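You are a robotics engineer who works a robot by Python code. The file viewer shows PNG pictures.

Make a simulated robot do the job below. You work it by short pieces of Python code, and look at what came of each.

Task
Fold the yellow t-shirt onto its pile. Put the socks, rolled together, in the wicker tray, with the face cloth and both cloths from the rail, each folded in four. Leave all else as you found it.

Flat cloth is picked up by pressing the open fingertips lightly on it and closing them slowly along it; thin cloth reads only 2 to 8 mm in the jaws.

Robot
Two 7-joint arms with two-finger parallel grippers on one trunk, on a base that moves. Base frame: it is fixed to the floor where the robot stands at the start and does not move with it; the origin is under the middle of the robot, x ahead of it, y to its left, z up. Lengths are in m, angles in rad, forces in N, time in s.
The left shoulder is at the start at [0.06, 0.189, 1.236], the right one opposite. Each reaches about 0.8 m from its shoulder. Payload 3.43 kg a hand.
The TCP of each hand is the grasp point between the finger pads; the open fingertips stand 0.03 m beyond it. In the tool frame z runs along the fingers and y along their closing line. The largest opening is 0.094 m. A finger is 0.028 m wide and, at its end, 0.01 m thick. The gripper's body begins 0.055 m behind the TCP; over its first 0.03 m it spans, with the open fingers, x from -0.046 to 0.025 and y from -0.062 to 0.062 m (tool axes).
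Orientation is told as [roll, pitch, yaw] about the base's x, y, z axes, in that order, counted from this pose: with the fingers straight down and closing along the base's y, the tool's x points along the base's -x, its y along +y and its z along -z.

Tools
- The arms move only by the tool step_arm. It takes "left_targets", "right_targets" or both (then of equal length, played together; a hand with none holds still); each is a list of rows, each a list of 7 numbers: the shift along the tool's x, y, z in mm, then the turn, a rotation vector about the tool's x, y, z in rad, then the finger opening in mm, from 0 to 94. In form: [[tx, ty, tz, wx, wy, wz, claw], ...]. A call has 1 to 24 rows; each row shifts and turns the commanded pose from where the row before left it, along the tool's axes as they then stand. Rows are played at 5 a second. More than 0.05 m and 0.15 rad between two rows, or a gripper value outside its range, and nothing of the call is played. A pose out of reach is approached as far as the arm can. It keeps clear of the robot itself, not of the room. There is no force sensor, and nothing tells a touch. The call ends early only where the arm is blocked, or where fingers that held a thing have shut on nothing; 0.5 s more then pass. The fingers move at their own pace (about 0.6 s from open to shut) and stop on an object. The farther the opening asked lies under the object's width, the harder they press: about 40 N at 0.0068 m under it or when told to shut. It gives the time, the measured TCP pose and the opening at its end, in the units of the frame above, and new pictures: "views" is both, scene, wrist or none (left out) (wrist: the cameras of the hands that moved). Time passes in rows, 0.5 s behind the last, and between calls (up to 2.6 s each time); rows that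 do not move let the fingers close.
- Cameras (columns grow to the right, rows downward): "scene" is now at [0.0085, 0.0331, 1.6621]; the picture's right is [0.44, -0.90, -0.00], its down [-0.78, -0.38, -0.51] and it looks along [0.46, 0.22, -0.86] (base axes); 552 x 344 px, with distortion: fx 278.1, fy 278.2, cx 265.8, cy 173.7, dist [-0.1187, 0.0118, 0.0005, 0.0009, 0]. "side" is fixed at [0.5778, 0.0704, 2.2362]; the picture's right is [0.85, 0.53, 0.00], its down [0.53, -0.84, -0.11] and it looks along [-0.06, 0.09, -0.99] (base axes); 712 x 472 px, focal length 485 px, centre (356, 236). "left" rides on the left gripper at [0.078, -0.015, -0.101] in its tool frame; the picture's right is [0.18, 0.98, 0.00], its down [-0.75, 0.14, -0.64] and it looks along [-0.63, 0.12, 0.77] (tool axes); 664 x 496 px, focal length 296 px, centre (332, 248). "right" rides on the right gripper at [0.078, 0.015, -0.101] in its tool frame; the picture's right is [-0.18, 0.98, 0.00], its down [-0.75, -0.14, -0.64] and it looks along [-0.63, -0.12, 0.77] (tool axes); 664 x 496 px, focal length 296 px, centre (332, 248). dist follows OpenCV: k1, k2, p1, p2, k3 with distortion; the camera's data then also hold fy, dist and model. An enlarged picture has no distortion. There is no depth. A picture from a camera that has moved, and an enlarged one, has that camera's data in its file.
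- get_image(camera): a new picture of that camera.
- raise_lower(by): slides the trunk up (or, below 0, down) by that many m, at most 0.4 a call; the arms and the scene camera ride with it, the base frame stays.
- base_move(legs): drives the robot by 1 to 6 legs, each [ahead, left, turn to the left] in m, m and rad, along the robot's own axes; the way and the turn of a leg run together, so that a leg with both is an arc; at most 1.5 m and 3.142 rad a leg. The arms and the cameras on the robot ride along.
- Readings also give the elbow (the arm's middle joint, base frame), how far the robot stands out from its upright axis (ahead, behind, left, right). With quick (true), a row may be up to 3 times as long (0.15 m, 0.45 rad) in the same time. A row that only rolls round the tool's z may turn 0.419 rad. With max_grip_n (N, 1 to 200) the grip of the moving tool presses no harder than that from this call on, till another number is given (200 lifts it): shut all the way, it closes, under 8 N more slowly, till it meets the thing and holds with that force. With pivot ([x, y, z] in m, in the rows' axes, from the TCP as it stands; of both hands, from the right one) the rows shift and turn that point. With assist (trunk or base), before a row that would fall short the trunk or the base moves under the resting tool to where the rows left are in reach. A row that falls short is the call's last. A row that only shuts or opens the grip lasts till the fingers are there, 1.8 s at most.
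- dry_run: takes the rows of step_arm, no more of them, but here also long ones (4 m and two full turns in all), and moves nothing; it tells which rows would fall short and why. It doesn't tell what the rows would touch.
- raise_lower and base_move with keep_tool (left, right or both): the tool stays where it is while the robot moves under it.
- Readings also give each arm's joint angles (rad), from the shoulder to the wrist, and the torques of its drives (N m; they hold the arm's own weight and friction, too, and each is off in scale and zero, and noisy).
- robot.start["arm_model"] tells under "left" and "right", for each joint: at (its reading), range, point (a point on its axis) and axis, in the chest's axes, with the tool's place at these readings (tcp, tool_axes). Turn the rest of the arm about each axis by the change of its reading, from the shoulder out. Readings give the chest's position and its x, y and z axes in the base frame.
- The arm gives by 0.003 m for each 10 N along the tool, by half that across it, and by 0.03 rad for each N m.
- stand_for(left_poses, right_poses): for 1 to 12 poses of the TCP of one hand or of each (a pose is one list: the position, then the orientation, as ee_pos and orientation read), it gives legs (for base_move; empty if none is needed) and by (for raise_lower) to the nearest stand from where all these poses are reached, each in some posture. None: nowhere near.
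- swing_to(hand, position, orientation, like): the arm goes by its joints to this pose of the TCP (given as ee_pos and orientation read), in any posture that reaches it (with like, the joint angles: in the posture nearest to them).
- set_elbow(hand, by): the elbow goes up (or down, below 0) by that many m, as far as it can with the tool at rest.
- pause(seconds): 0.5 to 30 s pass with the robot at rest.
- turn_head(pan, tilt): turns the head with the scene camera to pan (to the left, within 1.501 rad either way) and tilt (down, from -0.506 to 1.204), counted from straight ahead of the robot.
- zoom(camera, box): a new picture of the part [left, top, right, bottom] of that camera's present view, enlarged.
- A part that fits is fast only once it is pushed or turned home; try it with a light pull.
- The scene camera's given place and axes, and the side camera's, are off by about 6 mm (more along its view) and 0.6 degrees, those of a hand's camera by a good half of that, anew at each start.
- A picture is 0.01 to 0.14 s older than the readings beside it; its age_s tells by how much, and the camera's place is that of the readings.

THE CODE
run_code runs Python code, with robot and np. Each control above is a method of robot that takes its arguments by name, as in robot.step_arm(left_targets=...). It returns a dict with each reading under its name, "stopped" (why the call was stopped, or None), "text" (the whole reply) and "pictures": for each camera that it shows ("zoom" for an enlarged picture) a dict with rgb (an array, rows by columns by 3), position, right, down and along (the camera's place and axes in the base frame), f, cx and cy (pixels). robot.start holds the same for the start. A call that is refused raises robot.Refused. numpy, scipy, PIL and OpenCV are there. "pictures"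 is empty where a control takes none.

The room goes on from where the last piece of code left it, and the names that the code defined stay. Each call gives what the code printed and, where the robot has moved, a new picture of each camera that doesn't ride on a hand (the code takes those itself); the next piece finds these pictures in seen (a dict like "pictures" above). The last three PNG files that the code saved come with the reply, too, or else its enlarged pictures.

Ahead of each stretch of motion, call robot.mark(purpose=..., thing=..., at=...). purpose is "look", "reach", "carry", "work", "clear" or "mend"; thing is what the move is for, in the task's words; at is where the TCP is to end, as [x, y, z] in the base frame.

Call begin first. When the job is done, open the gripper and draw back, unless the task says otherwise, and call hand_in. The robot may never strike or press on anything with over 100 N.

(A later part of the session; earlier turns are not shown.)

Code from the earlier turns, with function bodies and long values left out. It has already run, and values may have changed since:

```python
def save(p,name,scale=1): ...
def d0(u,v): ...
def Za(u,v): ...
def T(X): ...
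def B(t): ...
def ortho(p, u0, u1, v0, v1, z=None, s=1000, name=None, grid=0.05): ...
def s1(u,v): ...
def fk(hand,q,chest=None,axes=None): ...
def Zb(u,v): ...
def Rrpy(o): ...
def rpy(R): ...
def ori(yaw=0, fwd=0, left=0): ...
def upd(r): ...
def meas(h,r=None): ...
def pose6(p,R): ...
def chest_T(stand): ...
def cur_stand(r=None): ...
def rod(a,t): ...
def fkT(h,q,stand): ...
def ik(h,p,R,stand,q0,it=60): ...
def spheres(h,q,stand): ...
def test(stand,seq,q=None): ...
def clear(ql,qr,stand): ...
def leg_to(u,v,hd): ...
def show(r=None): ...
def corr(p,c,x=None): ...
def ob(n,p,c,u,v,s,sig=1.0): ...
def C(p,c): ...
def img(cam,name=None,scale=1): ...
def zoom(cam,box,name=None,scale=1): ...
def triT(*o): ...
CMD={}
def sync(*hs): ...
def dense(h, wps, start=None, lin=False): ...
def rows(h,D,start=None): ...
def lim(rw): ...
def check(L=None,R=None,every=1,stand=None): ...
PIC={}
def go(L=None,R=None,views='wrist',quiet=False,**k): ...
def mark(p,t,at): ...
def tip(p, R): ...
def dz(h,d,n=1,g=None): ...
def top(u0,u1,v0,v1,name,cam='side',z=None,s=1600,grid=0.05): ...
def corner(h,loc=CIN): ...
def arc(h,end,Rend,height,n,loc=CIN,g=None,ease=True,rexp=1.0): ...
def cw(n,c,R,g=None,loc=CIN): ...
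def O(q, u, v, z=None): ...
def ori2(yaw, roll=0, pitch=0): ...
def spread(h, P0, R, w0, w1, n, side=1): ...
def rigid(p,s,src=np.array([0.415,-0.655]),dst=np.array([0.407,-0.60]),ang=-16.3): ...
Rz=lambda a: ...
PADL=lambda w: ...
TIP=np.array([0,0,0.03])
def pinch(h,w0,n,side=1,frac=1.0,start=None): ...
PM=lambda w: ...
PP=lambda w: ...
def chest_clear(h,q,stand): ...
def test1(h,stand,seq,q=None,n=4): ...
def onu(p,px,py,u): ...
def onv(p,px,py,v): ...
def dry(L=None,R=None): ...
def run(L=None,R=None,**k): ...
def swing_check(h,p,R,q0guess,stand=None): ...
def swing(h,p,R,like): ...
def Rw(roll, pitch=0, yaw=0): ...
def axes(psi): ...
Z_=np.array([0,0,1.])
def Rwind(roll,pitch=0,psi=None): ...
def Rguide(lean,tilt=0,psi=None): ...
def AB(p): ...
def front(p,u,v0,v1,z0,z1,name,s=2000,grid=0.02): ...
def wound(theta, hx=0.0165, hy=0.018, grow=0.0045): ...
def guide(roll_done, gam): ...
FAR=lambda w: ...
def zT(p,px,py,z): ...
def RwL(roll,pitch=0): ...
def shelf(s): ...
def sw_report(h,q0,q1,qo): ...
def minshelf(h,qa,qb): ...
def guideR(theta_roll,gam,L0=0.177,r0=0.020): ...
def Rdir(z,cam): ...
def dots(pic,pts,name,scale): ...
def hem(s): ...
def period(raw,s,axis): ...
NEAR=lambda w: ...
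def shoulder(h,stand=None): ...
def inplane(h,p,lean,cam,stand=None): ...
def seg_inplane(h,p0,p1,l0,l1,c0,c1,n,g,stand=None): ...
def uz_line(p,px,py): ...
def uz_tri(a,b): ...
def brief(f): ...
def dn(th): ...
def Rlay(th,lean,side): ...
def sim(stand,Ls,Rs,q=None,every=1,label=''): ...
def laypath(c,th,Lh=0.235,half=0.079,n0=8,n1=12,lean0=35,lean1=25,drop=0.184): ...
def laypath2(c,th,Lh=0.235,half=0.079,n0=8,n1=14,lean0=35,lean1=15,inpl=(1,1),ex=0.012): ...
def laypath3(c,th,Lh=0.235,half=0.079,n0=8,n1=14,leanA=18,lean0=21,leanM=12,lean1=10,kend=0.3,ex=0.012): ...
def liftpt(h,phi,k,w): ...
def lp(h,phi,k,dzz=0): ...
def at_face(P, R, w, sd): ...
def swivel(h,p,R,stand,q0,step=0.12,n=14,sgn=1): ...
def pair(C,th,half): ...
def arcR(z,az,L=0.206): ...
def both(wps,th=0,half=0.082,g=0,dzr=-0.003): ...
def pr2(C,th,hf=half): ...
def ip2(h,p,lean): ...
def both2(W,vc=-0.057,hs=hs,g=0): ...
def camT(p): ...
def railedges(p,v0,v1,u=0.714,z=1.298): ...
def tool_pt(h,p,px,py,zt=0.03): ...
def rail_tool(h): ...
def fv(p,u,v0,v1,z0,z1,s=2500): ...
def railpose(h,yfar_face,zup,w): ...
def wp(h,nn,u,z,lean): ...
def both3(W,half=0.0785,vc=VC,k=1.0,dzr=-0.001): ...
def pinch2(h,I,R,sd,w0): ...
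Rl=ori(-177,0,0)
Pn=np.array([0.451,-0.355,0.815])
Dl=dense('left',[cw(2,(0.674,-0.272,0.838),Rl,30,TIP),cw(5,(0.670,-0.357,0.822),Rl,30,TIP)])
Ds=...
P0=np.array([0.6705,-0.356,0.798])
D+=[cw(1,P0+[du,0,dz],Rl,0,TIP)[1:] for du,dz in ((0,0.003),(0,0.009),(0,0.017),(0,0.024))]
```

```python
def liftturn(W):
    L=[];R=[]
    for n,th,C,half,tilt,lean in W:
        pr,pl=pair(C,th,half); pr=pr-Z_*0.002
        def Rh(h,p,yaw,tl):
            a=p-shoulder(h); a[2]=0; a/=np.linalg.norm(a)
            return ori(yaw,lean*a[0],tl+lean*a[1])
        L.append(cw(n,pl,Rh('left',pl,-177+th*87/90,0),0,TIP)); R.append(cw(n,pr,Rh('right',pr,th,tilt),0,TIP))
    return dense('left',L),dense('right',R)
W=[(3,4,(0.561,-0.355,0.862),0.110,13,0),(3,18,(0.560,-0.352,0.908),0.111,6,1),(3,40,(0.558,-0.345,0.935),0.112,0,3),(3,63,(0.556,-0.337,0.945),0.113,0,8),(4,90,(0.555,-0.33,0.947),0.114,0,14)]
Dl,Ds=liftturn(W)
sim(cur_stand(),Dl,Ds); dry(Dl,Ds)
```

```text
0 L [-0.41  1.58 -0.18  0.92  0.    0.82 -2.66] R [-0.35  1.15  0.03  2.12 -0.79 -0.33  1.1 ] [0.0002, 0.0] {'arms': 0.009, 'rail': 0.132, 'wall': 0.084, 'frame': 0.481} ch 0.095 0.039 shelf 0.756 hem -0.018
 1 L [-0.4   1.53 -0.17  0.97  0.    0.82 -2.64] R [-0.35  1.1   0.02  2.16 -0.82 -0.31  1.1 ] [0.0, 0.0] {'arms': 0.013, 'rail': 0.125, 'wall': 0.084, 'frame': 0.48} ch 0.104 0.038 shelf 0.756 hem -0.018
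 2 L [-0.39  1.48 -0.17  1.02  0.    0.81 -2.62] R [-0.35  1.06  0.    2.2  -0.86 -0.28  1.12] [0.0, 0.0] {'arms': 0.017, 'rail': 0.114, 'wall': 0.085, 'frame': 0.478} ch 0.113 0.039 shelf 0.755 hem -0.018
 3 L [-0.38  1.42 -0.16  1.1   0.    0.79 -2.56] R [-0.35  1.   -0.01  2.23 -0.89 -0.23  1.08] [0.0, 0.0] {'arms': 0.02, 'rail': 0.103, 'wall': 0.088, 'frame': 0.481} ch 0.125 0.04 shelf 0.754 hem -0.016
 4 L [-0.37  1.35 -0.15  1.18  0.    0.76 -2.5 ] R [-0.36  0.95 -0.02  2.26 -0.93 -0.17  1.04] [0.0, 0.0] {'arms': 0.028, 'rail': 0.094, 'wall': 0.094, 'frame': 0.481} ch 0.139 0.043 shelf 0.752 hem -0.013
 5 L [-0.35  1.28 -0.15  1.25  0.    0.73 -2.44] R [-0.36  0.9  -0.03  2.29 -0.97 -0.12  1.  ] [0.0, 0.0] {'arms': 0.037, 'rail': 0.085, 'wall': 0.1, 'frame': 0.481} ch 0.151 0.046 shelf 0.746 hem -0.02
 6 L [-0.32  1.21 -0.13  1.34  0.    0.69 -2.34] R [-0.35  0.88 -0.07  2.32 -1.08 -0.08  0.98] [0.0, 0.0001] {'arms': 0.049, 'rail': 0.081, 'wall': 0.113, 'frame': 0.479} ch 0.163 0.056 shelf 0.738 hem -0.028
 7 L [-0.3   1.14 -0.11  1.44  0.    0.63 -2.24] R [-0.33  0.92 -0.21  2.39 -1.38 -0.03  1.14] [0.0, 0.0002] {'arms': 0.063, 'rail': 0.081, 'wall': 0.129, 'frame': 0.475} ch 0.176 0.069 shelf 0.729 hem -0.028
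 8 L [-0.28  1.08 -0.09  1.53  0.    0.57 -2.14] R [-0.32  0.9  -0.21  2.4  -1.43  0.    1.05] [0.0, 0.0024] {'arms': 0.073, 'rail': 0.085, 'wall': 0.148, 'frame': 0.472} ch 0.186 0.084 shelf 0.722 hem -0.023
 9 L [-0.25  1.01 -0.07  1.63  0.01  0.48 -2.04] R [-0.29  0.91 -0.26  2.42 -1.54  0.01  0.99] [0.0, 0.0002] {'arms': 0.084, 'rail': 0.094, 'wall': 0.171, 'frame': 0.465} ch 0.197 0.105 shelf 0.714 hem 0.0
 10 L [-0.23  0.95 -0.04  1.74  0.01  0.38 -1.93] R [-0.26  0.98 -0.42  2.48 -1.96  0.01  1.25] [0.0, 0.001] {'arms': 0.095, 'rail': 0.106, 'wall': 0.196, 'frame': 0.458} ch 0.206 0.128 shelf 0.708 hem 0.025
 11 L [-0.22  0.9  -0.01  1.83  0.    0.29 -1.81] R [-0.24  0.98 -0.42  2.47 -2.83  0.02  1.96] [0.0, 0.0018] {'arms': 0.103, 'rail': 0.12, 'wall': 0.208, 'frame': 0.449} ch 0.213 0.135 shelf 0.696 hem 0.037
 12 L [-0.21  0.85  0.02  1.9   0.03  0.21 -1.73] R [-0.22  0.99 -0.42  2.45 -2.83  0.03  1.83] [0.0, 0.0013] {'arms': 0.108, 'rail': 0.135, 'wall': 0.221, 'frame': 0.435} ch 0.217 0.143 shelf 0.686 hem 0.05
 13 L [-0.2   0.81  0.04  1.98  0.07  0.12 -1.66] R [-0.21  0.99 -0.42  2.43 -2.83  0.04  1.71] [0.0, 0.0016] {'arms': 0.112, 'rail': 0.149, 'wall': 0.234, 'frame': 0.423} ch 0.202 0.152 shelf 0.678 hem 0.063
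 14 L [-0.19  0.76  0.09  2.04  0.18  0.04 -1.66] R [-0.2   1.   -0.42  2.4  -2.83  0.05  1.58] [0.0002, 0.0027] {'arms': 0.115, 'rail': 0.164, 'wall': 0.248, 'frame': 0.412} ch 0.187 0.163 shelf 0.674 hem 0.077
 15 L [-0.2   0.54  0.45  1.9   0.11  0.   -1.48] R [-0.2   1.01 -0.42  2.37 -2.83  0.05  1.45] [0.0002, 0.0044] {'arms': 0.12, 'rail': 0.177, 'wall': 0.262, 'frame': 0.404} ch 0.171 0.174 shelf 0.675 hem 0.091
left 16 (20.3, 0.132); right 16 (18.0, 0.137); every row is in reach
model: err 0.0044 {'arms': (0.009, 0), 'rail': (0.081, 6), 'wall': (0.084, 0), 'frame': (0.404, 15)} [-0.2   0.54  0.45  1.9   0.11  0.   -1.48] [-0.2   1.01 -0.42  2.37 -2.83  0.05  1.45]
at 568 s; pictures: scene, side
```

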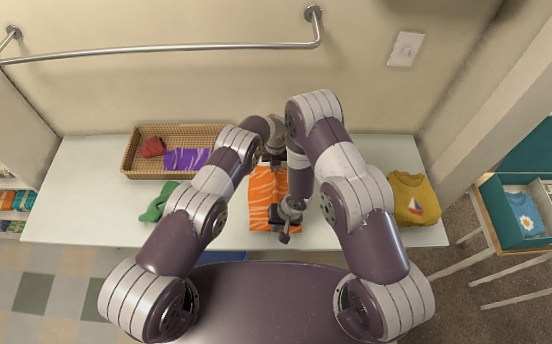

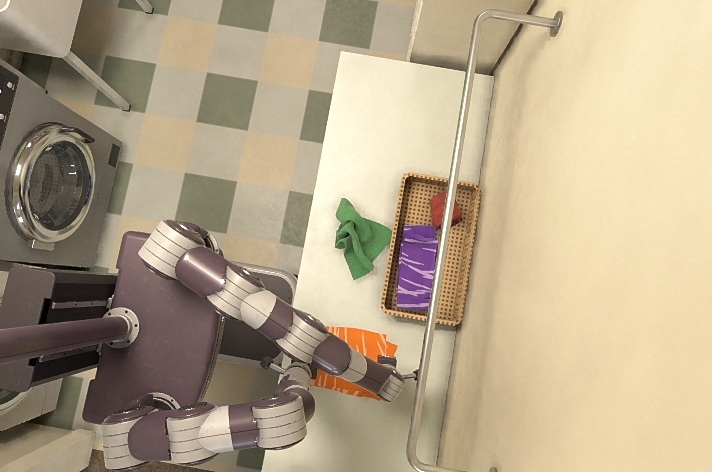

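```python
def liftturn(W,yl0=-177,yr0=0):
    L=[];R=[]
    for n,th,C,half,tilt,lr,ll in W:
        pr,pl=pair(C,th,half); pr=pr-Z_*0.002
        def Rh(h,p,yaw,tl,lean):
            a=p-shoulder(h); a[2]=0; a/=np.linalg.norm(a)
            return ori(yaw,lean*a[0],tl+lean*a[1])
        L.append(cw(n,pl,Rh('left',pl,yl0+th*(-90-yl0)/90,0,ll),0,TIP)); R.append(cw(n,pr,Rh('right',pr,yr0+th*(90-yr0)/90,tilt,lr),0,TIP))
    return dense('left',L),dense('right',R)
W=[(3,4,(0.561,-0.355,0.862),0.110,11,2,0),(3,18,(0.561,-0.352,0.908),0.111,4,7,1),(3,40,(0.563,-0.345,0.935),0.112,0,11,3),(3,63,(0.568,-0.337,0.945),0.113,0,10,6),(4,90,(0.575,-0.33,0.947),0.114,0,10,10)]
Dl,Ds=liftturn(W)
sim(cur_stand(),Dl,Ds); dry(Dl,Ds)
```

```text
0 L [-0.41  1.58 -0.18  0.92  0.    0.82 -2.66] R [-0.36  1.14  0.04  2.12 -0.74 -0.33  1.05] [0.0002, 0.0] {'arms': 0.007, 'rail': 0.132, 'wall': 0.084, 'frame': 0.483} ch 0.095 0.037 shelf 0.756 hem -0.018
 1 L [-0.4   1.53 -0.17  0.97  0.    0.82 -2.64] R [-0.37  1.09  0.04  2.16 -0.71 -0.31  1.01] [0.0, 0.0] {'arms': 0.008, 'rail': 0.125, 'wall': 0.084, 'frame': 0.484} ch 0.104 0.035 shelf 0.756 hem -0.018
 2 L [-0.39  1.48 -0.17  1.02  0.    0.81 -2.62] R [-0.37  1.03  0.04  2.2  -0.68 -0.29  0.97] [0.0, 0.0] {'arms': 0.012, 'rail': 0.114, 'wall': 0.085, 'frame': 0.485} ch 0.113 0.034 shelf 0.755 hem -0.018
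 3 L [-0.38  1.42 -0.16  1.09  0.    0.79 -2.56] R [-0.38  0.96  0.07  2.23 -0.58 -0.27  0.79] [0.0, 0.0001] {'arms': 0.015, 'rail': 0.103, 'wall': 0.088, 'frame': 0.487} ch 0.125 0.033 shelf 0.754 hem -0.016
 4 L [-0.36  1.35 -0.16  1.18  0.    0.76 -2.5 ] R [-0.38  0.88  0.1   2.25 -0.46 -0.25  0.59] [0.0, 0.0001] {'arms': 0.024, 'rail': 0.093, 'wall': 0.093, 'frame': 0.487} ch 0.138 0.033 shelf 0.752 hem -0.014
 5 L [-0.35  1.28 -0.15  1.25  0.    0.74 -2.44] R [-0.38  0.81  0.14  2.27 -0.31 -0.23  0.37] [0.0, 0.0001] {'arms': 0.035, 'rail': 0.085, 'wall': 0.099, 'frame': 0.486} ch 0.15 0.035 shelf 0.746 hem -0.02
 6 L [-0.32  1.22 -0.13  1.33  0.    0.69 -2.34] R [-0.36  0.75  0.16  2.28 -0.21 -0.22  0.12] [0.0, 0.0001] {'arms': 0.05, 'rail': 0.08, 'wall': 0.111, 'frame': 0.483} ch 0.163 0.044 shelf 0.738 hem -0.028
 7 L [-0.3   1.15 -0.12  1.42  0.    0.64 -2.24] R [-0.34  0.71  0.18  2.28 -0.1  -0.2  -0.13] [0.0, 0.0001] {'arms': 0.067, 'rail': 0.079, 'wall': 0.126, 'frame': 0.477} ch 0.175 0.058 shelf 0.729 hem -0.028
 8 L [-0.27  1.1  -0.1   1.5   0.    0.59 -2.14] R [-0.31  0.68  0.19  2.28 -0.   -0.2  -0.39] [0.0, 0.0001] {'arms': 0.08, 'rail': 0.082, 'wall': 0.143, 'frame': 0.472} ch 0.185 0.076 shelf 0.721 hem -0.028
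 9 L [-0.25  1.04 -0.08  1.59  0.01  0.52 -2.04] R [-0.28  0.68  0.17  2.26 -0.01 -0.15 -0.54] [0.0, 0.0] {'arms': 0.091, 'rail': 0.087, 'wall': 0.163, 'frame': 0.463} ch 0.194 0.101 shelf 0.713 hem -0.008
 10 L [-0.23  0.99 -0.06  1.67  0.01  0.46 -1.93] R [-0.25  0.69  0.15  2.22 -0.03 -0.09 -0.7 ] [0.0, 0.0] {'arms': 0.101, 'rail': 0.095, 'wall': 0.184, 'frame': 0.456} ch 0.202 0.13 shelf 0.707 hem 0.014
 11 L [-0.21  0.94 -0.04  1.75  0.    0.39 -1.81] R [-0.22  0.7   0.13  2.18 -0.01 -0.04 -0.87] [0.0, 0.0002] {'arms': 0.108, 'rail': 0.105, 'wall': 0.193, 'frame': 0.445} ch 0.208 0.144 shelf 0.697 hem 0.022
 12 L [-0.2   0.9  -0.02  1.81  0.01  0.32 -1.72] R [-0.21  0.72  0.11  2.13 -0.06  0.   -0.95] [0.0, 0.0001] {'arms': 0.112, 'rail': 0.115, 'wall': 0.202, 'frame': 0.43} ch 0.213 0.156 shelf 0.687 hem 0.031
 13 L [-0.19  0.87  0.    1.88  0.02  0.26 -1.62] R [-0.2   0.76  0.06  2.11  0.    0.04 -1.14] [0.0, 0.0002] {'arms': 0.116, 'rail': 0.127, 'wall': 0.212, 'frame': 0.416} ch 0.218 0.17 shelf 0.68 hem 0.042
 14 L [-0.19  0.83  0.02  1.94  0.03  0.19 -1.52] R [-0.19  0.79  0.04  2.06  0.    0.08 -1.27] [0.0, 0.0001] {'arms': 0.119, 'rail': 0.139, 'wall': 0.224, 'frame': 0.405} ch 0.21 0.184 shelf 0.675 hem 0.053
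 15 L [-0.19  0.8   0.04  2.    0.01  0.13 -1.39] R [-0.18  0.82  0.02  2.   -0.01  0.12 -1.39] [0.0001, 0.0001] {'arms': 0.121, 'rail': 0.151, 'wall': 0.236, 'frame': 0.397} ch 0.197 0.199 shelf 0.675 hem 0.065
left 16 (19.7, 0.13); right 16 (18.1, 0.135); every row is in reach
model: err 0.0002 {'arms': (0.007, 0), 'rail': (0.079, 7), 'wall': (0.084, 0), 'frame': (0.397, 15)} [-0.19  0.8   0.04  2.    0.01  0.13 -1.39] [-0.18  0.82  0.02  2.   -0.01  0.12 -1.39]
at 568 s; pictures: scene, side
```

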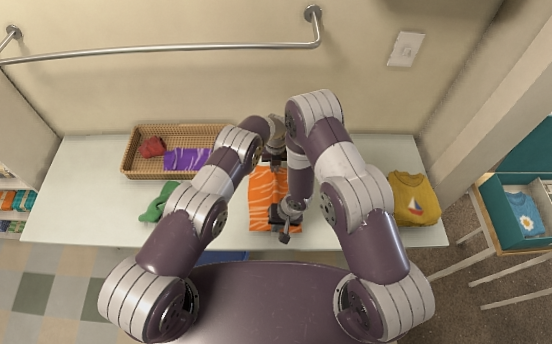

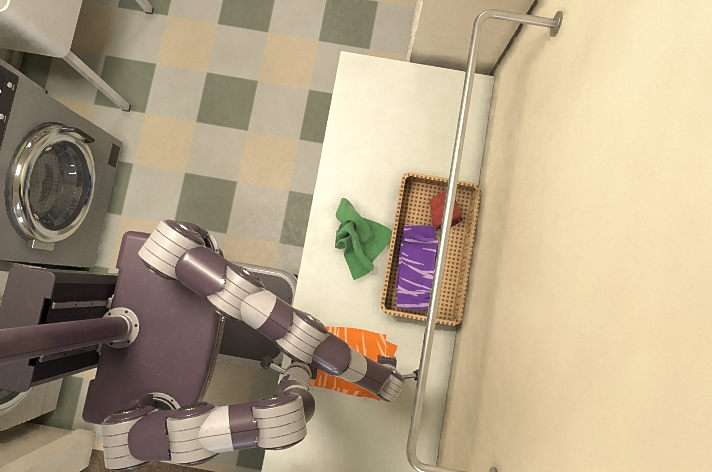

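```python
W=[(3,4,(0.561,-0.355,0.862),0.110,11,2,0),(3,18,(0.561,-0.354,0.910),0.111,4,7,1),(3,40,(0.563,-0.350,0.942),0.112,0,11,3),(3,63,(0.567,-0.343,0.957),0.113,0,10,6),(4,90,(0.575,-0.33,0.960),0.114,0,9,9)]
Dl,Ds=liftturn(W)
mark('work','orange cloth from the rail',(0.575,-0.33,0.99))
r=run(Dl,Ds)
q=zoom('scene',(200,130,340,240),'a.png',1.6)
save(PIC['left'],'l0.png',1.2); save(PIC['right'],'r0.png',1.2)
```

```text
left 16 (19.8, 0.13); right 16 (18.9, 0.135); every row is in reach
model: err 0.0002 {'arms': (0.007, 0), 'rail': (0.077, 7), 'wall': (0.084, 0), 'frame': (0.397, 15)} [-0.19  0.78  0.03  2.    0.01  0.19 -1.38] [-0.18  0.78  0.03  1.99 -0.    0.19 -1.39]
left at [ 0.5694 -0.2155  0.9897] err mm [-1.  -0.4  0.1] rot [-0.001  0.     0.002] grip 0.0031 q [-0.194, 0.709, 0.133, 1.944, 0.003, 0.197, -1.374] tau [-0.13, -13.61, -7.92, -3.01, 0.03, -0.13, -0.05]
right at [ 0.5694 -0.4447  0.9867] err mm [-0.9  0.1 -0.9] rot [ 0.001 -0.     0.005] grip 0.0031 q [-0.176, 0.85, -0.122, 2.086, 0.005, 0.169, -1.407] tau [-0.09, -12.29, -6.83, -2.43, 0.01, -0.13, -0.06]
t 571.9 chest z 1.234
at 572 s; pictures: scene, side, a.png, l0.png, r0.png
```

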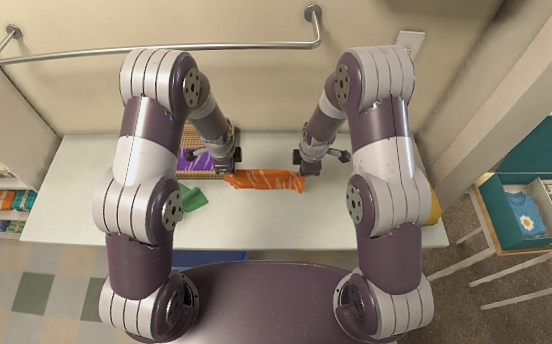

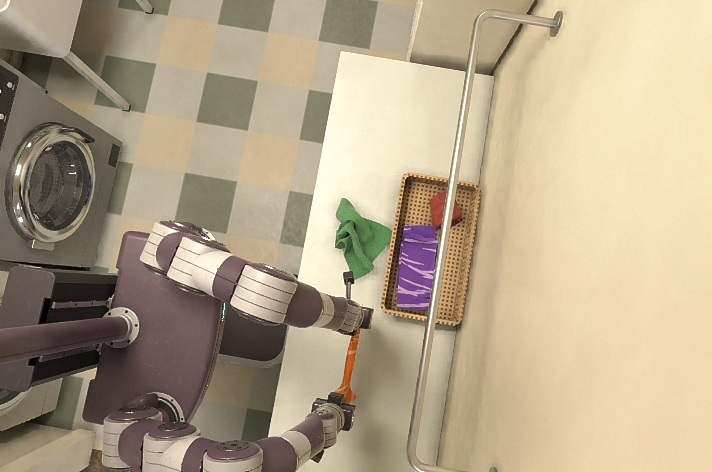

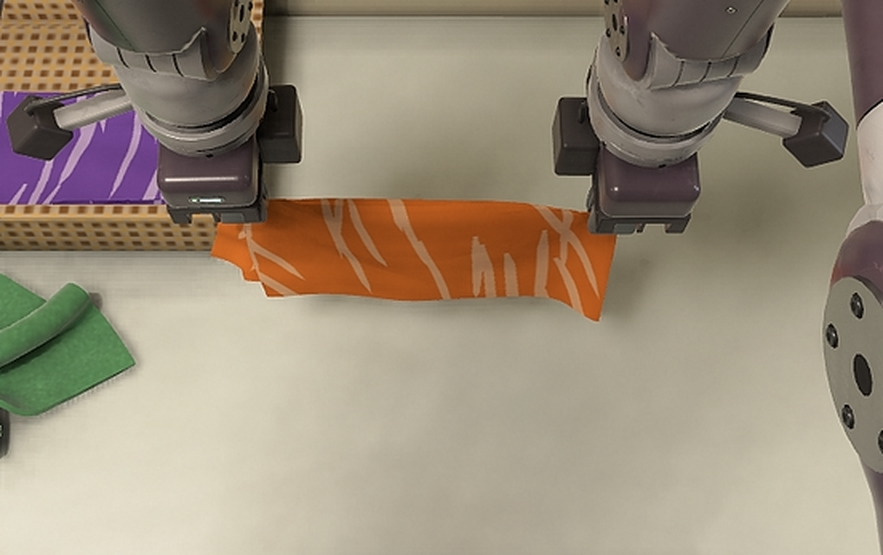

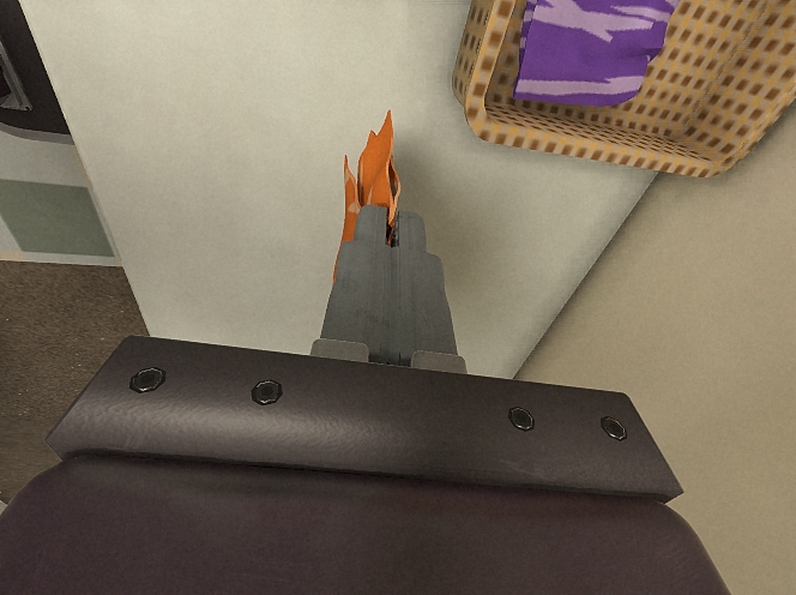

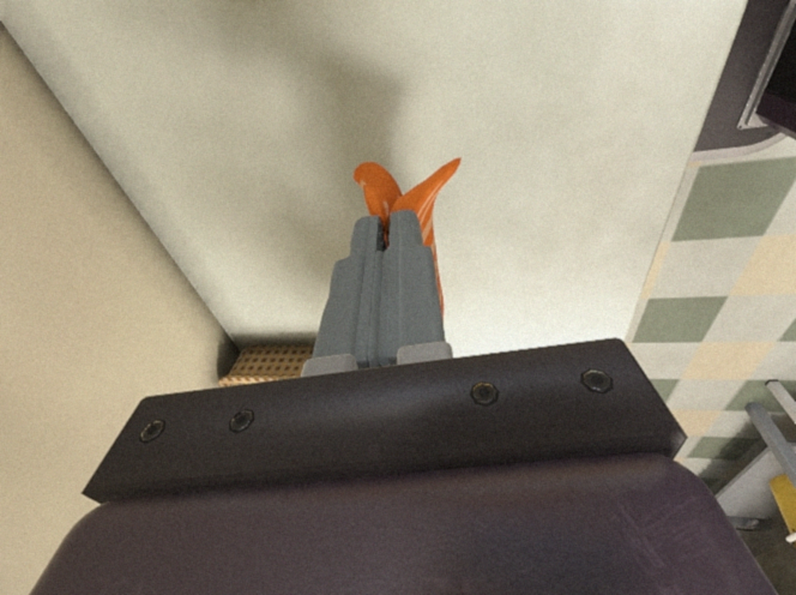

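```python
mark('carry','orange cloth from the rail',(0.58,-0.056,0.99))
upd(robot.base_move(legs=[leg_to(0.118,-0.052,0.0)])); sync(); show()
q=top(0.60,0.88,-0.23,0.23,'a.png',cam='scene',z=0.82,s=2000,grid=0.02)
q2=top(0.60,0.88,-0.23,0.23,'b.png',cam='side',z=0.82,s=2000,grid=0.02)
pl=img('left','l0.png',1.3)
```

```text
t 574.3 stopped None stand [ 0.1212 -0.0451 -0.0016  1.234 ]
left [0.5768 0.0665 0.9896] z [ 0.154 -0.032 -0.988] y [0.988 0.01  0.153] grip 0.0031 q [-0.194, 0.709, 0.131, 1.944, 0.003, 0.197, -1.377] tau [-0.3, -14.16, -7.45, -2.48, 0.08, -0.23, -0.03]
right [ 0.5783 -0.1623  0.9864] z [ 0.154  0.027 -0.988] y [-0.988 -0.006 -0.154] grip 0.0031 q [-0.176, 0.85, -0.122, 2.086, 0.003, 0.169, -1.405] tau [-0.2, -13.11, -6.65, -2.0, -0.15, -0.19, 0.03]
at 574 s; pictures: scene, side, a.png, b.png, l0.png
```

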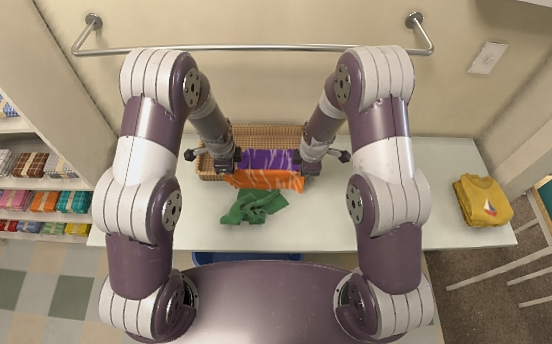

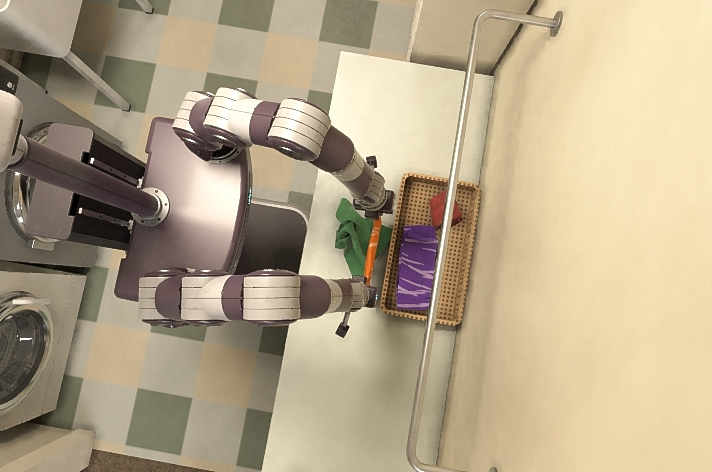

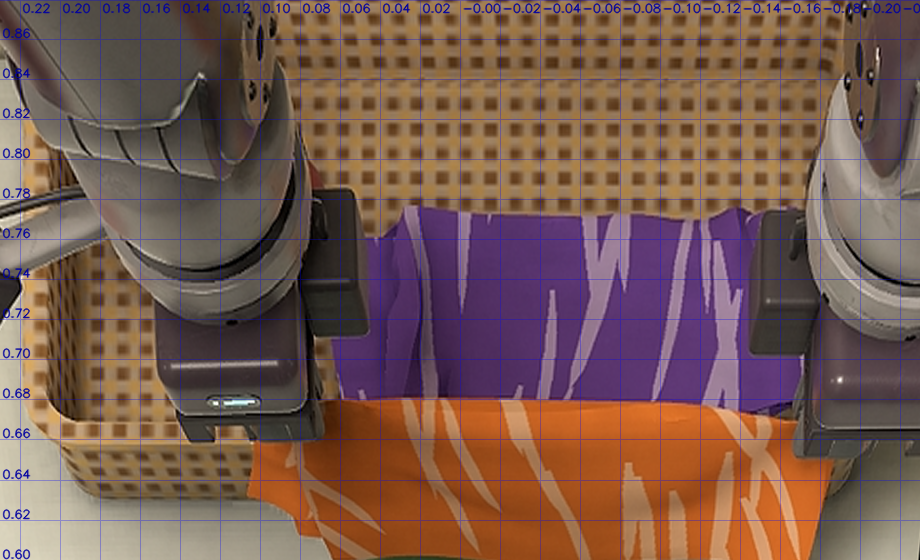

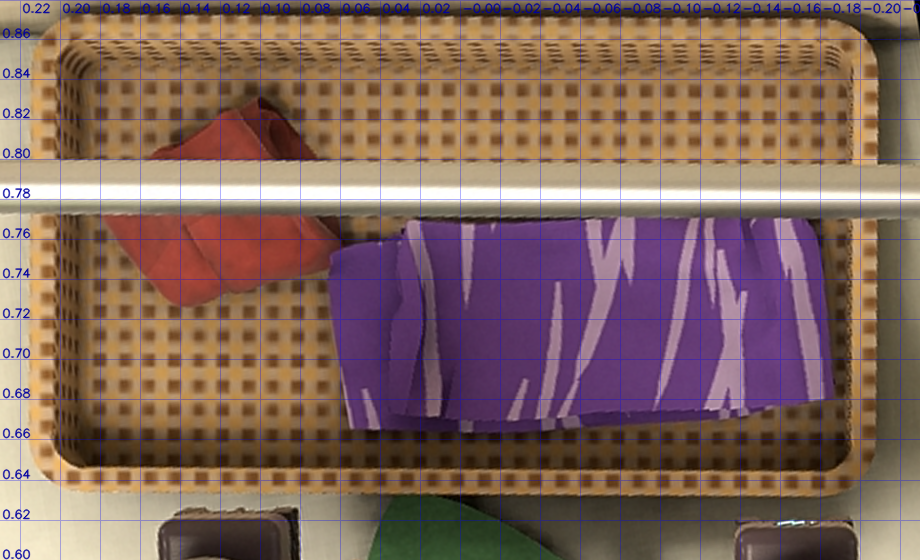

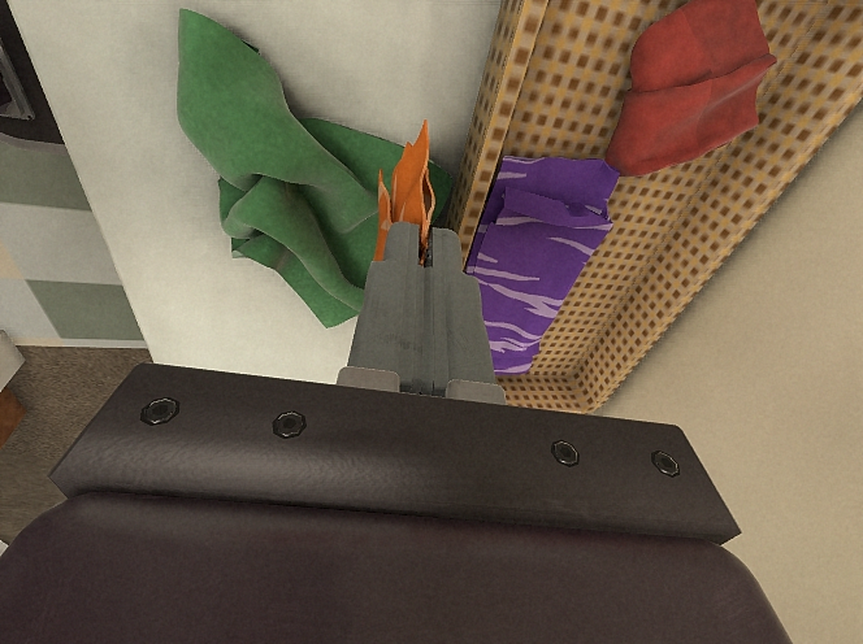

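```python
mark('carry','orange cloth from the rail',(0.735,-0.052,0.855))
Wt=[(2,0.584,0.93,11),(2,0.589,0.903,14),(2,0.615,0.893,16),(3,0.668,0.882,20),(3,0.722,0.870,25),(3,0.741,0.848,27),(3,0.747,0.830,28)]
Dl,Ds=both2(Wt,vc=-0.052,hs=0.113)
sim(cur_stand(),Dl,Ds,every=3)
r=run(Dl,Ds)
q=top(0.60,0.88,-0.23,0.23,'a.png',cam='scene',z=0.82,s=2000,grid=0.02)
save(PIC['left'],'l0.png',1.2); save(PIC['right'],'r0.png',1.2)
```

```text
0 L [-0.2   0.75  0.15  1.93  0.01  0.14 -1.38] R [-0.18  0.89 -0.11  2.07 -0.    0.11 -1.4 ] [0.0, 0.0] {'arms': 0.12, 'rail': 0.143, 'wall': 0.227, 'frame': 0.673} ch 0.196 0.2 shelf 0.396 hem 0.057
 3 L [-0.2   0.84  0.21  1.9  -0.   -0.05 -1.37] R [-0.17  0.99 -0.06  2.05  0.   -0.08 -1.41] [0.0002, 0.0] {'arms': 0.114, 'rail': 0.148, 'wall': 0.229, 'frame': 0.671} ch 0.195 0.199 shelf 0.396 hem 0.069
 6 L [-0.18  0.94  0.18  1.76 -0.01 -0.04 -1.39] R [-0.15  1.08 -0.08  1.91  0.01 -0.07 -1.43] [0.0, 0.0] {'arms': 0.118, 'rail': 0.13, 'wall': 0.193, 'frame': 0.667} ch 0.194 0.195 shelf 0.394 hem 0.047
 9 L [-0.16  1.07  0.13  1.58 -0.03 -0.02 -1.4 ] R [-0.14  1.2  -0.12  1.73  0.01 -0.04 -1.45] [0.0001, 0.0] {'arms': 0.125, 'rail': 0.112, 'wall': 0.145, 'frame': 0.665} ch 0.181 0.182 shelf 0.393 hem 0.029
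 12 L [-0.15  1.19  0.09  1.43 -0.04 -0.01 -1.4 ] R [-0.13  1.32 -0.15  1.56  0.   -0.03 -1.46] [0.0001, 0.0] {'arms': 0.129, 'rail': 0.104, 'wall': 0.11, 'frame': 0.665} ch 0.167 0.167 shelf 0.392 hem 0.009
 15 L [-0.14  1.28  0.08  1.34 -0.03 -0.03 -1.41] R [-0.12  1.4  -0.16  1.47  0.   -0.05 -1.47] [0.0002, 0.0001] {'arms': 0.13, 'rail': 0.109, 'wall': 0.099, 'frame': 0.664} ch 0.155 0.156 shelf 0.392 hem 0.014
 17 L [-0.14  1.32  0.08  1.3  -0.02 -0.05 -1.42] R [-0.12  1.44 -0.16  1.44  0.   -0.07 -1.47] [0.0002, 0.0001] {'arms': 0.13, 'rail': 0.115, 'wall': 0.097, 'frame': 0.664} ch 0.149 0.15 shelf 0.392 hem 0.018
left 18 (19.5, 0.029); right 18 (19.5, 0.029); every row is in reach
model: err 0.0002 {'arms': (0.114, 3), 'rail': (0.104, 12), 'wall': (0.097, 17), 'frame': (0.664, 13)} [-0.14  1.32  0.08  1.3  -0.02 -0.05 -1.42] [-0.12  1.44 -0.16  1.44  0.   -0.07 -1.47]
left at [0.7328 0.0628 0.8566] err mm [-0.2 -0.2  0.1] rot [-0.001  0.    -0.003] grip 0.003 q [-0.145, 1.168, 0.4, 1.091, -0.056, -0.009, -1.391] tau [0.1, -17.94, -9.07, -3.38, 0.03, -0.66, -0.01]
right at [ 0.7329 -0.1684  0.8535] err mm [-0.1 -1.7  0. ] rot [-0.002  0.002 -0.004] grip 0.0031 q [-0.12, 1.443, -0.187, 1.471, 0.04, -0.077, -1.501] tau [-0.4, -17.0, -8.3, -2.81, -0.03, -0.66, 0.01]
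t 578.3 chest z 1.2342
at 578 s; pictures: scene, side, a.png, l0.png, r0.png
```

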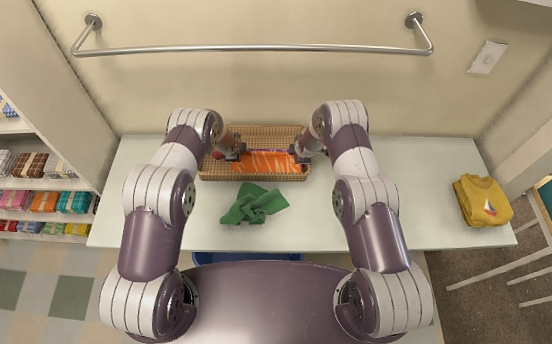

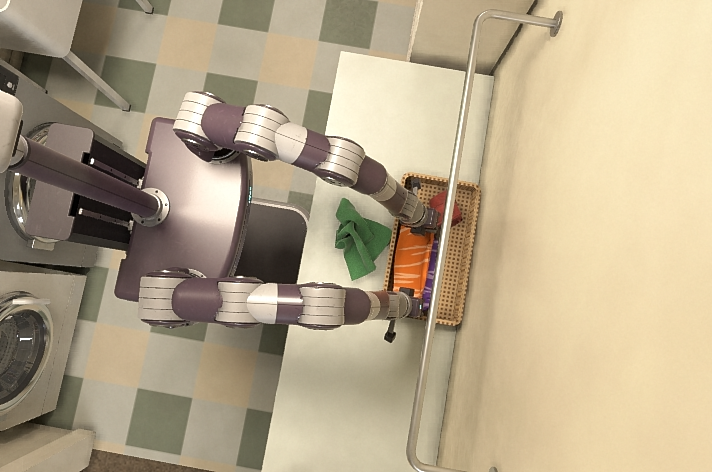

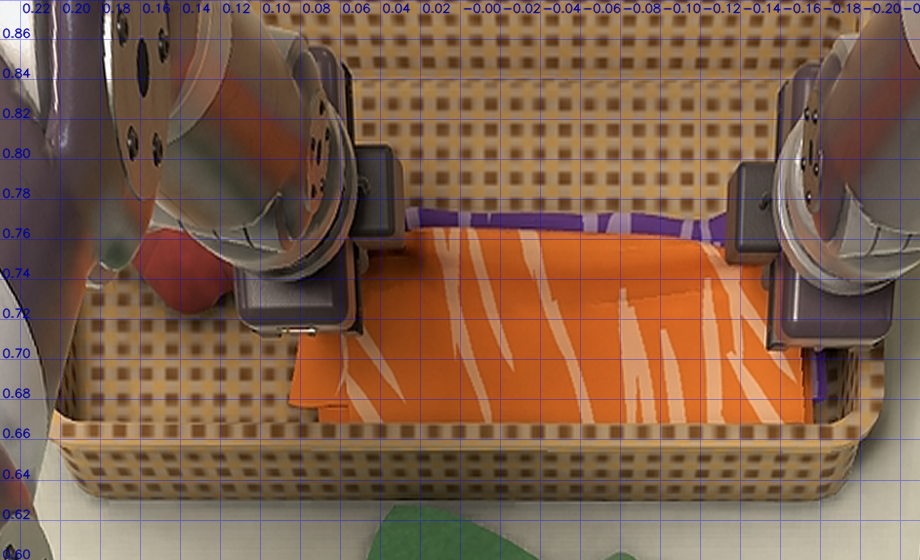

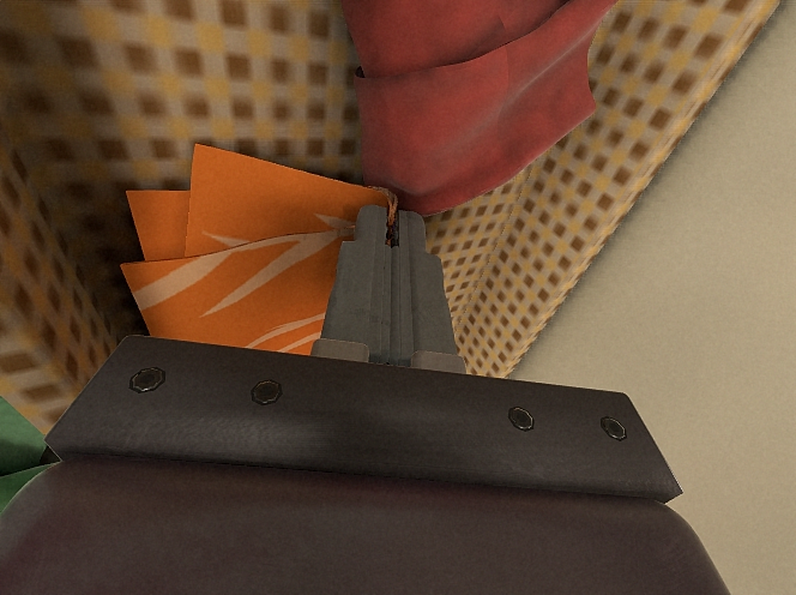

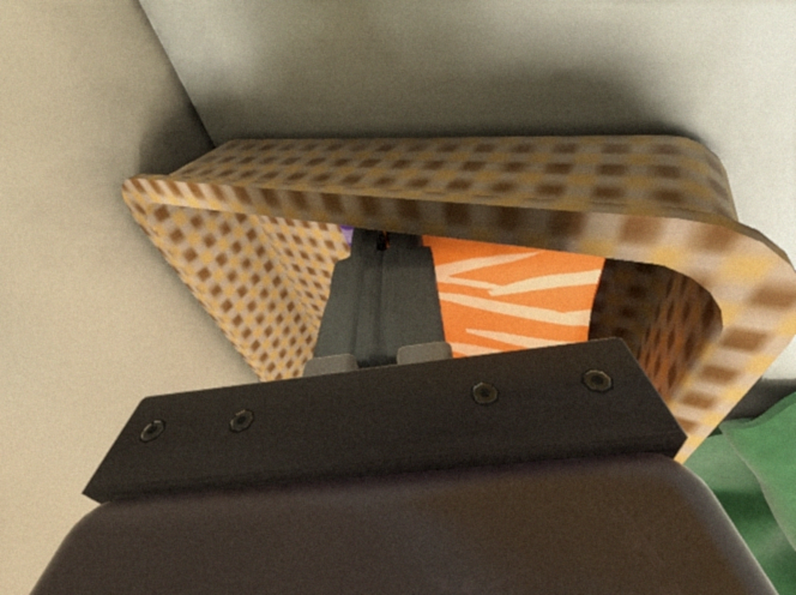

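```python
gs=top(0.43,0.67,-0.17,0.15,'a.png',cam='side',z=0.805,s=3000,grid=0.02)
gc=top(0.43,0.67,-0.17,0.15,'b.png',cam='scene',z=0.805,s=3000,grid=0.02)
ortho(pl,0.43,0.67,-0.17,0.15,z=0.805,s=3000,name='c.png',grid=0.02)
```

```text
at 578 s; pictures: a.png, b.png, c.png
```

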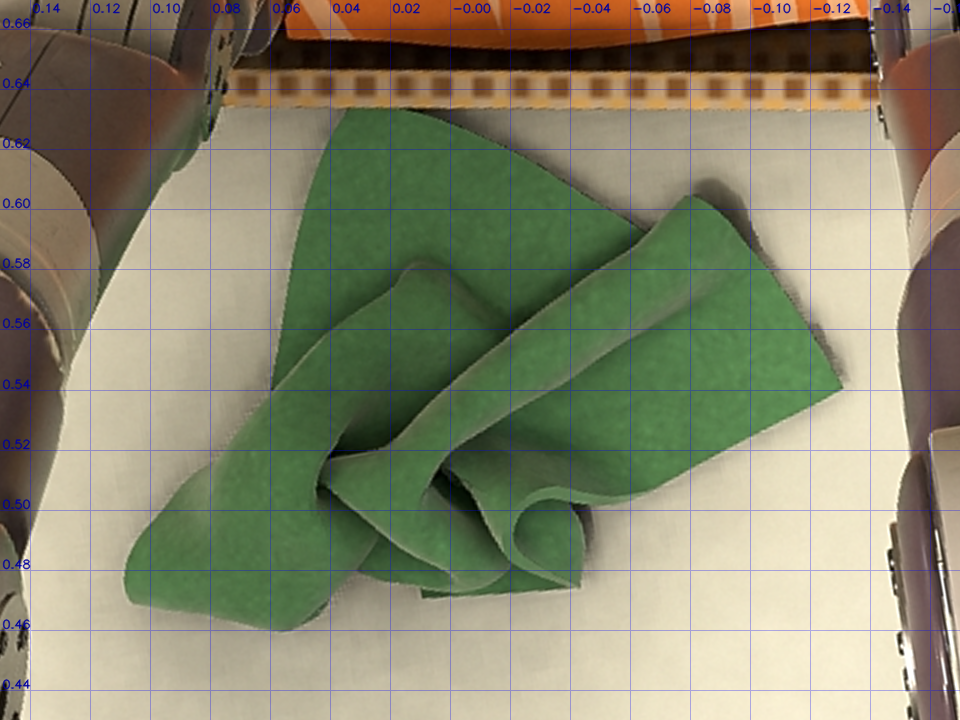

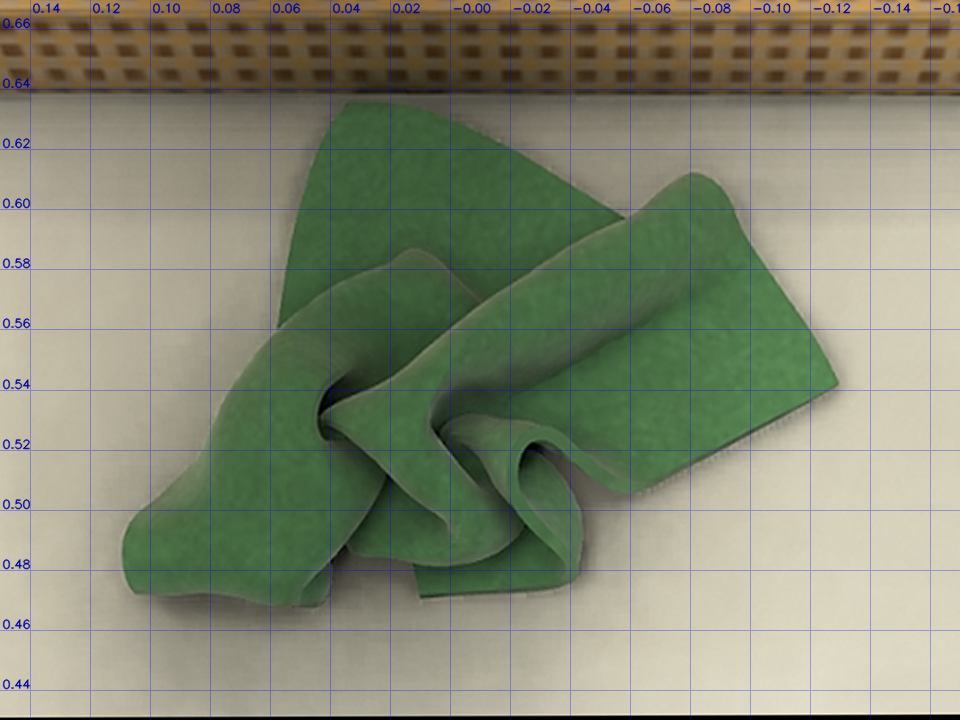

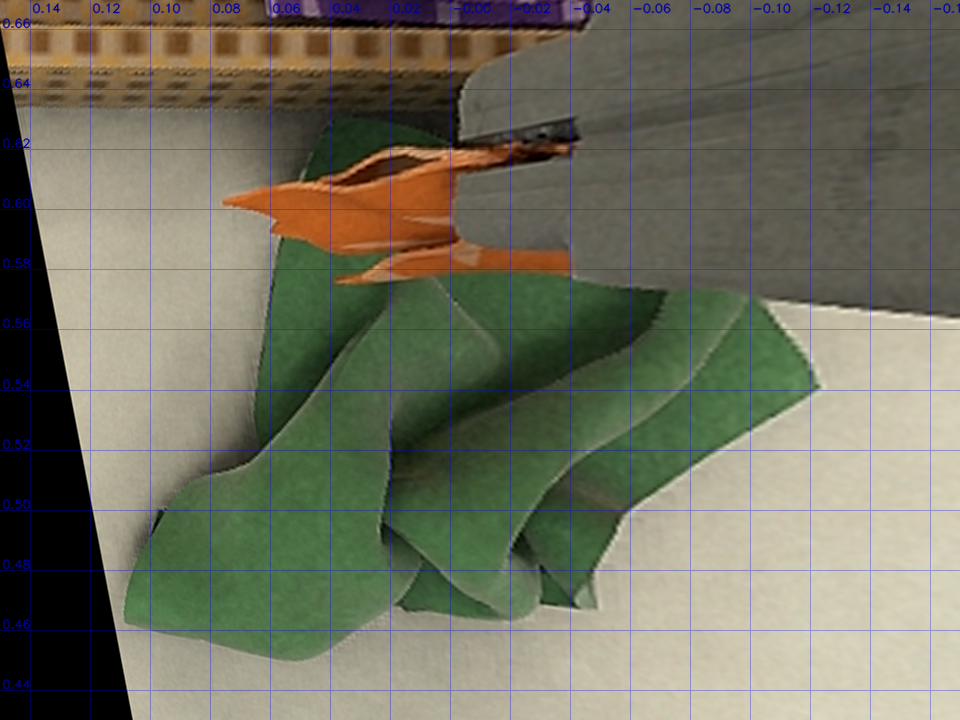

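```python
mark('clear','orange cloth from the rail',(0.70,-0.052,0.93))
S={}
for h,sd,dv in (('left',-1,-0.007),('right',1,0.002)):
    p,R=CMD[h]; P0=p+R@[0,sd*0.0015,0.03]
    D=spread(h,P0,R,3,24,3,side=sd); D.append(D[-1]); p1=D[-1][0]
    D+=[(p1+[0.006,dv*0.6,0.0],R,24.),(p1+[0.012,dv,0.002],R,24.),(p1+[0.013,dv,0.012],R,24.),(p1+[0.006,dv,0.035],R,24.)]
    S[h]=D
r=run(S['left'],S['right'])
e1,e2=dn(29)
C1=np.array([0.5415,-0.130,0.7995]); I1=C1+e1*0.017+e2*0.036; R1=ori(29,0,0)
hov=at_face(I1+Z_*0.028,R1,28,1)
mark('reach','face cloth',tuple(hov[0]))
Ds=dense('right',[cw(3,(0.69,-0.16,0.905),ori(75,20,2),25,TIP),cw(3,(0.59,-0.125,0.885),ori(50,8,1),27,TIP),(4,hov[0],R1,28)])
Dl=dense('left',[cw(3,(0.70,0.055,0.905),ori(-95,20,-3),25,TIP),cw(3,(0.625,0.06,0.905),ori(-105,8,-1),27,TIP),cw(4,(0.585,0.06,0.895),ori(-118,0,0),28,TIP)])
sim(cur_stand(),Dl,Ds,every=2)
r=run(Dl,Ds)
q=top(0.42,0.88,-0.23,0.23,'a.png',cam='scene',z=0.81,s=1800,grid=0.05)
ortho(PIC['right'],0.46,0.64,-0.18,0.0,z=0.803,s=4000,name='r.png',grid=0.01); save(PIC['left'],'l0.png',1.2)
```

```text
left 8 (24.0, 0.0); right 8 (24.0, 0.0); every row is in reach
model: err 0.0002 {'arms': (0.127, 5), 'rail': (0.098, 7), 'wall': (0.075, 6), 'frame': (0.664, 0)} [-0.15  1.28 -0.01  1.36 -0.08  0.03 -1.35] [-0.13  1.39 -0.22  1.47 -0.05  0.02 -1.41]
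left at [0.7479 0.0553 0.8966] err mm [-0.4 -0.7  0.2] rot [ 0.001  0.001 -0.003] grip 0.024 q [-0.157, 1.103, 0.358, 1.117, -0.068, 0.077, -1.368] tau [-0.19, -17.89, -10.17, -4.01, 0.02, -0.54, 0.02]
right at [ 0.7482 -0.1653  0.8937] err mm [-0.1 -0.5  0.3] rot [ 0.     0.001 -0.001] grip 0.0241 q [-0.12, 1.365, -0.202, 1.482, -0.023, 0.007, -1.438] tau [-0.36, -16.21, -8.89, -3.61, -0.06, -0.46, 0.04]
t 580.9 chest z 1.2341
 0 L [-0.15  1.02  0.37  1.2  -0.03  0.1  -1.42] R [-0.14  1.28 -0.19  1.57 -0.28  0.04 -1.08] [0.0, 0.0002] {'arms': 0.127, 'rail': 0.098, 'wall': 0.097, 'frame': 0.669} ch 0.168 0.174 shelf 0.399 hem -0.01
 2 L [-0.17  0.88  0.41  1.35 -0.04  0.15 -1.45] R [-0.16  1.14 -0.16  1.75 -0.32  0.06 -0.84] [0.0, 0.0001] {'arms': 0.121, 'rail': 0.108, 'wall': 0.131, 'frame': 0.679} ch 0.184 0.19 shelf 0.399 hem 0.007
 4 L [-0.18  0.81  0.43  1.46 -0.02  0.23 -1.58] R [-0.24  1.05 -0.07  1.87 -0.42  0.09 -0.36] [0.0, 0.0001] {'arms': 0.097, 'rail': 0.119, 'wall': 0.171, 'frame': 0.717} ch 0.193 0.192 shelf 0.398 hem 0.022
 6 L [-0.19  0.78  0.43  1.51 -0.01  0.31 -1.69] R [-0.31  1.08 -0.07  1.91 -0.19  0.12 -0.28] [0.0, 0.0] {'arms': 0.076, 'rail': 0.125, 'wall': 0.198, 'frame': 0.736} ch 0.196 0.17 shelf 0.399 hem 0.043
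 8 L [-0.2   0.78  0.44  1.53  0.    0.36 -1.81] R [-0.35  1.16 -0.06  1.87 -0.09  0.15 -0.17] [0.0, 0.0] {'arms': 0.062, 'rail': 0.129, 'wall': 0.215, 'frame': 0.749} ch 0.195 0.139 shelf 0.402 hem 0.061
 9 L [-0.2   0.8   0.43  1.51  0.    0.4  -1.86] R [-0.35  1.21 -0.06  1.81 -0.    0.18 -0.16] [0.0, 0.0] {'arms': 0.061, 'rail': 0.128, 'wall': 0.217, 'frame': 0.752} ch 0.192 0.134 shelf 0.405 hem 0.058
left 10 (25.6, 0.092); right 10 (39.5, 0.161); every row is in reach
model: err 0.0002 {'arms': (0.061, 9), 'rail': (0.098, 0), 'wall': (0.097, 0), 'frame': (0.669, 0)} [-0.2   0.8   0.43  1.51  0.    0.4  -1.86] [-0.35  1.21 -0.06  1.81 -0.    0.18 -0.16]
Traceback (most recent call last):
  File "code280", line 16, in <module>
    r=run(Dl,Ds)
  File "code87", line 11, in run
    if dry(L,R): return go(L,R,**k)
                        ~~^^^^^^^^^
  File "code18", line 45, in go
    r=upd(robot.step_arm(views=views,**kw,**k))
          ~~~~~~~~~~~~~~^^^^^^^^^^^^^^^^^^^^^^
Refused: row 4 steps farther than a row can; nothing moved
at 581 s; pictures: scene, side
```

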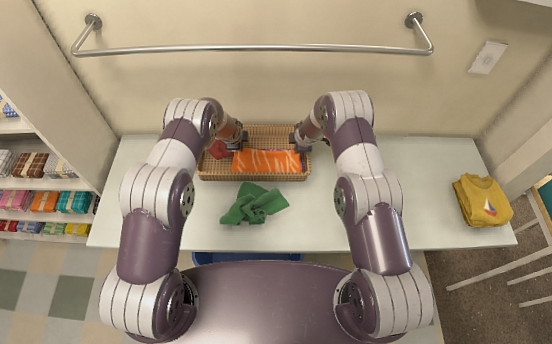

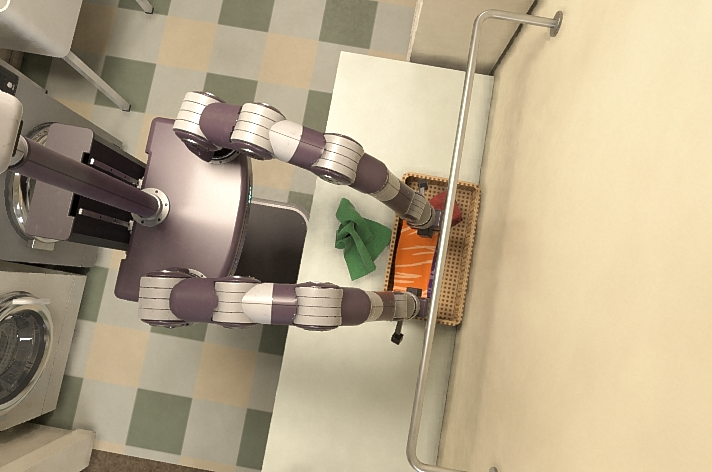

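```python
save(PIC['left'],'l1.png',1.1)
Ds=dense('right',[cw(3,(0.70,-0.16,0.90),ori(76,20,1.5),25,TIP),cw(4,(0.59,-0.125,0.885),ori(50,7,1.5),27,TIP),(4,hov[0],R1,28)])
Dl=dense('left',[cw(3,(0.71,0.055,0.90),ori(-95,20,-3),25,TIP),cw(4,(0.625,0.06,0.905),ori(-105,8,-1),27,TIP),cw(4,(0.585,0.06,0.895),ori(-118,0,0),28,TIP)])
r=run(Dl,Ds)
q=top(0.42,0.88,-0.23,0.23,'a.png',cam='scene',z=0.81,s=1800,grid=0.05)
ortho(PIC['right'],0.46,0.64,-0.18,0.0,z=0.803,s=4000,name='r.png',grid=0.01); save(PIC['left'],'l0.png',1.2)
```

```text
left 11 (22.3, 0.069); right 11 (31.3, 0.127); every row is in reach
model: err 0.0002 {'arms': (0.061, 10), 'rail': (0.098, 0), 'wall': (0.094, 0), 'frame': (0.67, 0)} [-0.2   0.8   0.43  1.51  0.    0.4  -1.86] [-0.35  1.22 -0.08  1.82 -0.    0.18 -0.16]
left at [0.5852 0.0599 0.9248] err mm [ 0.2 -0.1 -0.2] rot [ 0.002 -0.001  0.003] grip 0.027 q [-0.206, 0.791, 0.438, 1.508, -0.009, 0.4, -1.845] tau [-0.34, -15.0, -8.34, -2.89, -0.02, 0.04, 0.05]
right at [ 0.5458 -0.1011  0.8583] err mm [0.1 1.4 0.8] rot [-0.001  0.008 -0.002] grip 0.0271 q [-0.349, 1.183, -0.012, 1.791, 0.009, 0.185, -0.162] tau [-0.02, -14.55, -6.43, -1.21, 0.02, -0.02, 0.02]
t 583.5 chest z 1.2341
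at 584 s; pictures: scene, side, a.png, r.png, l0.png
```

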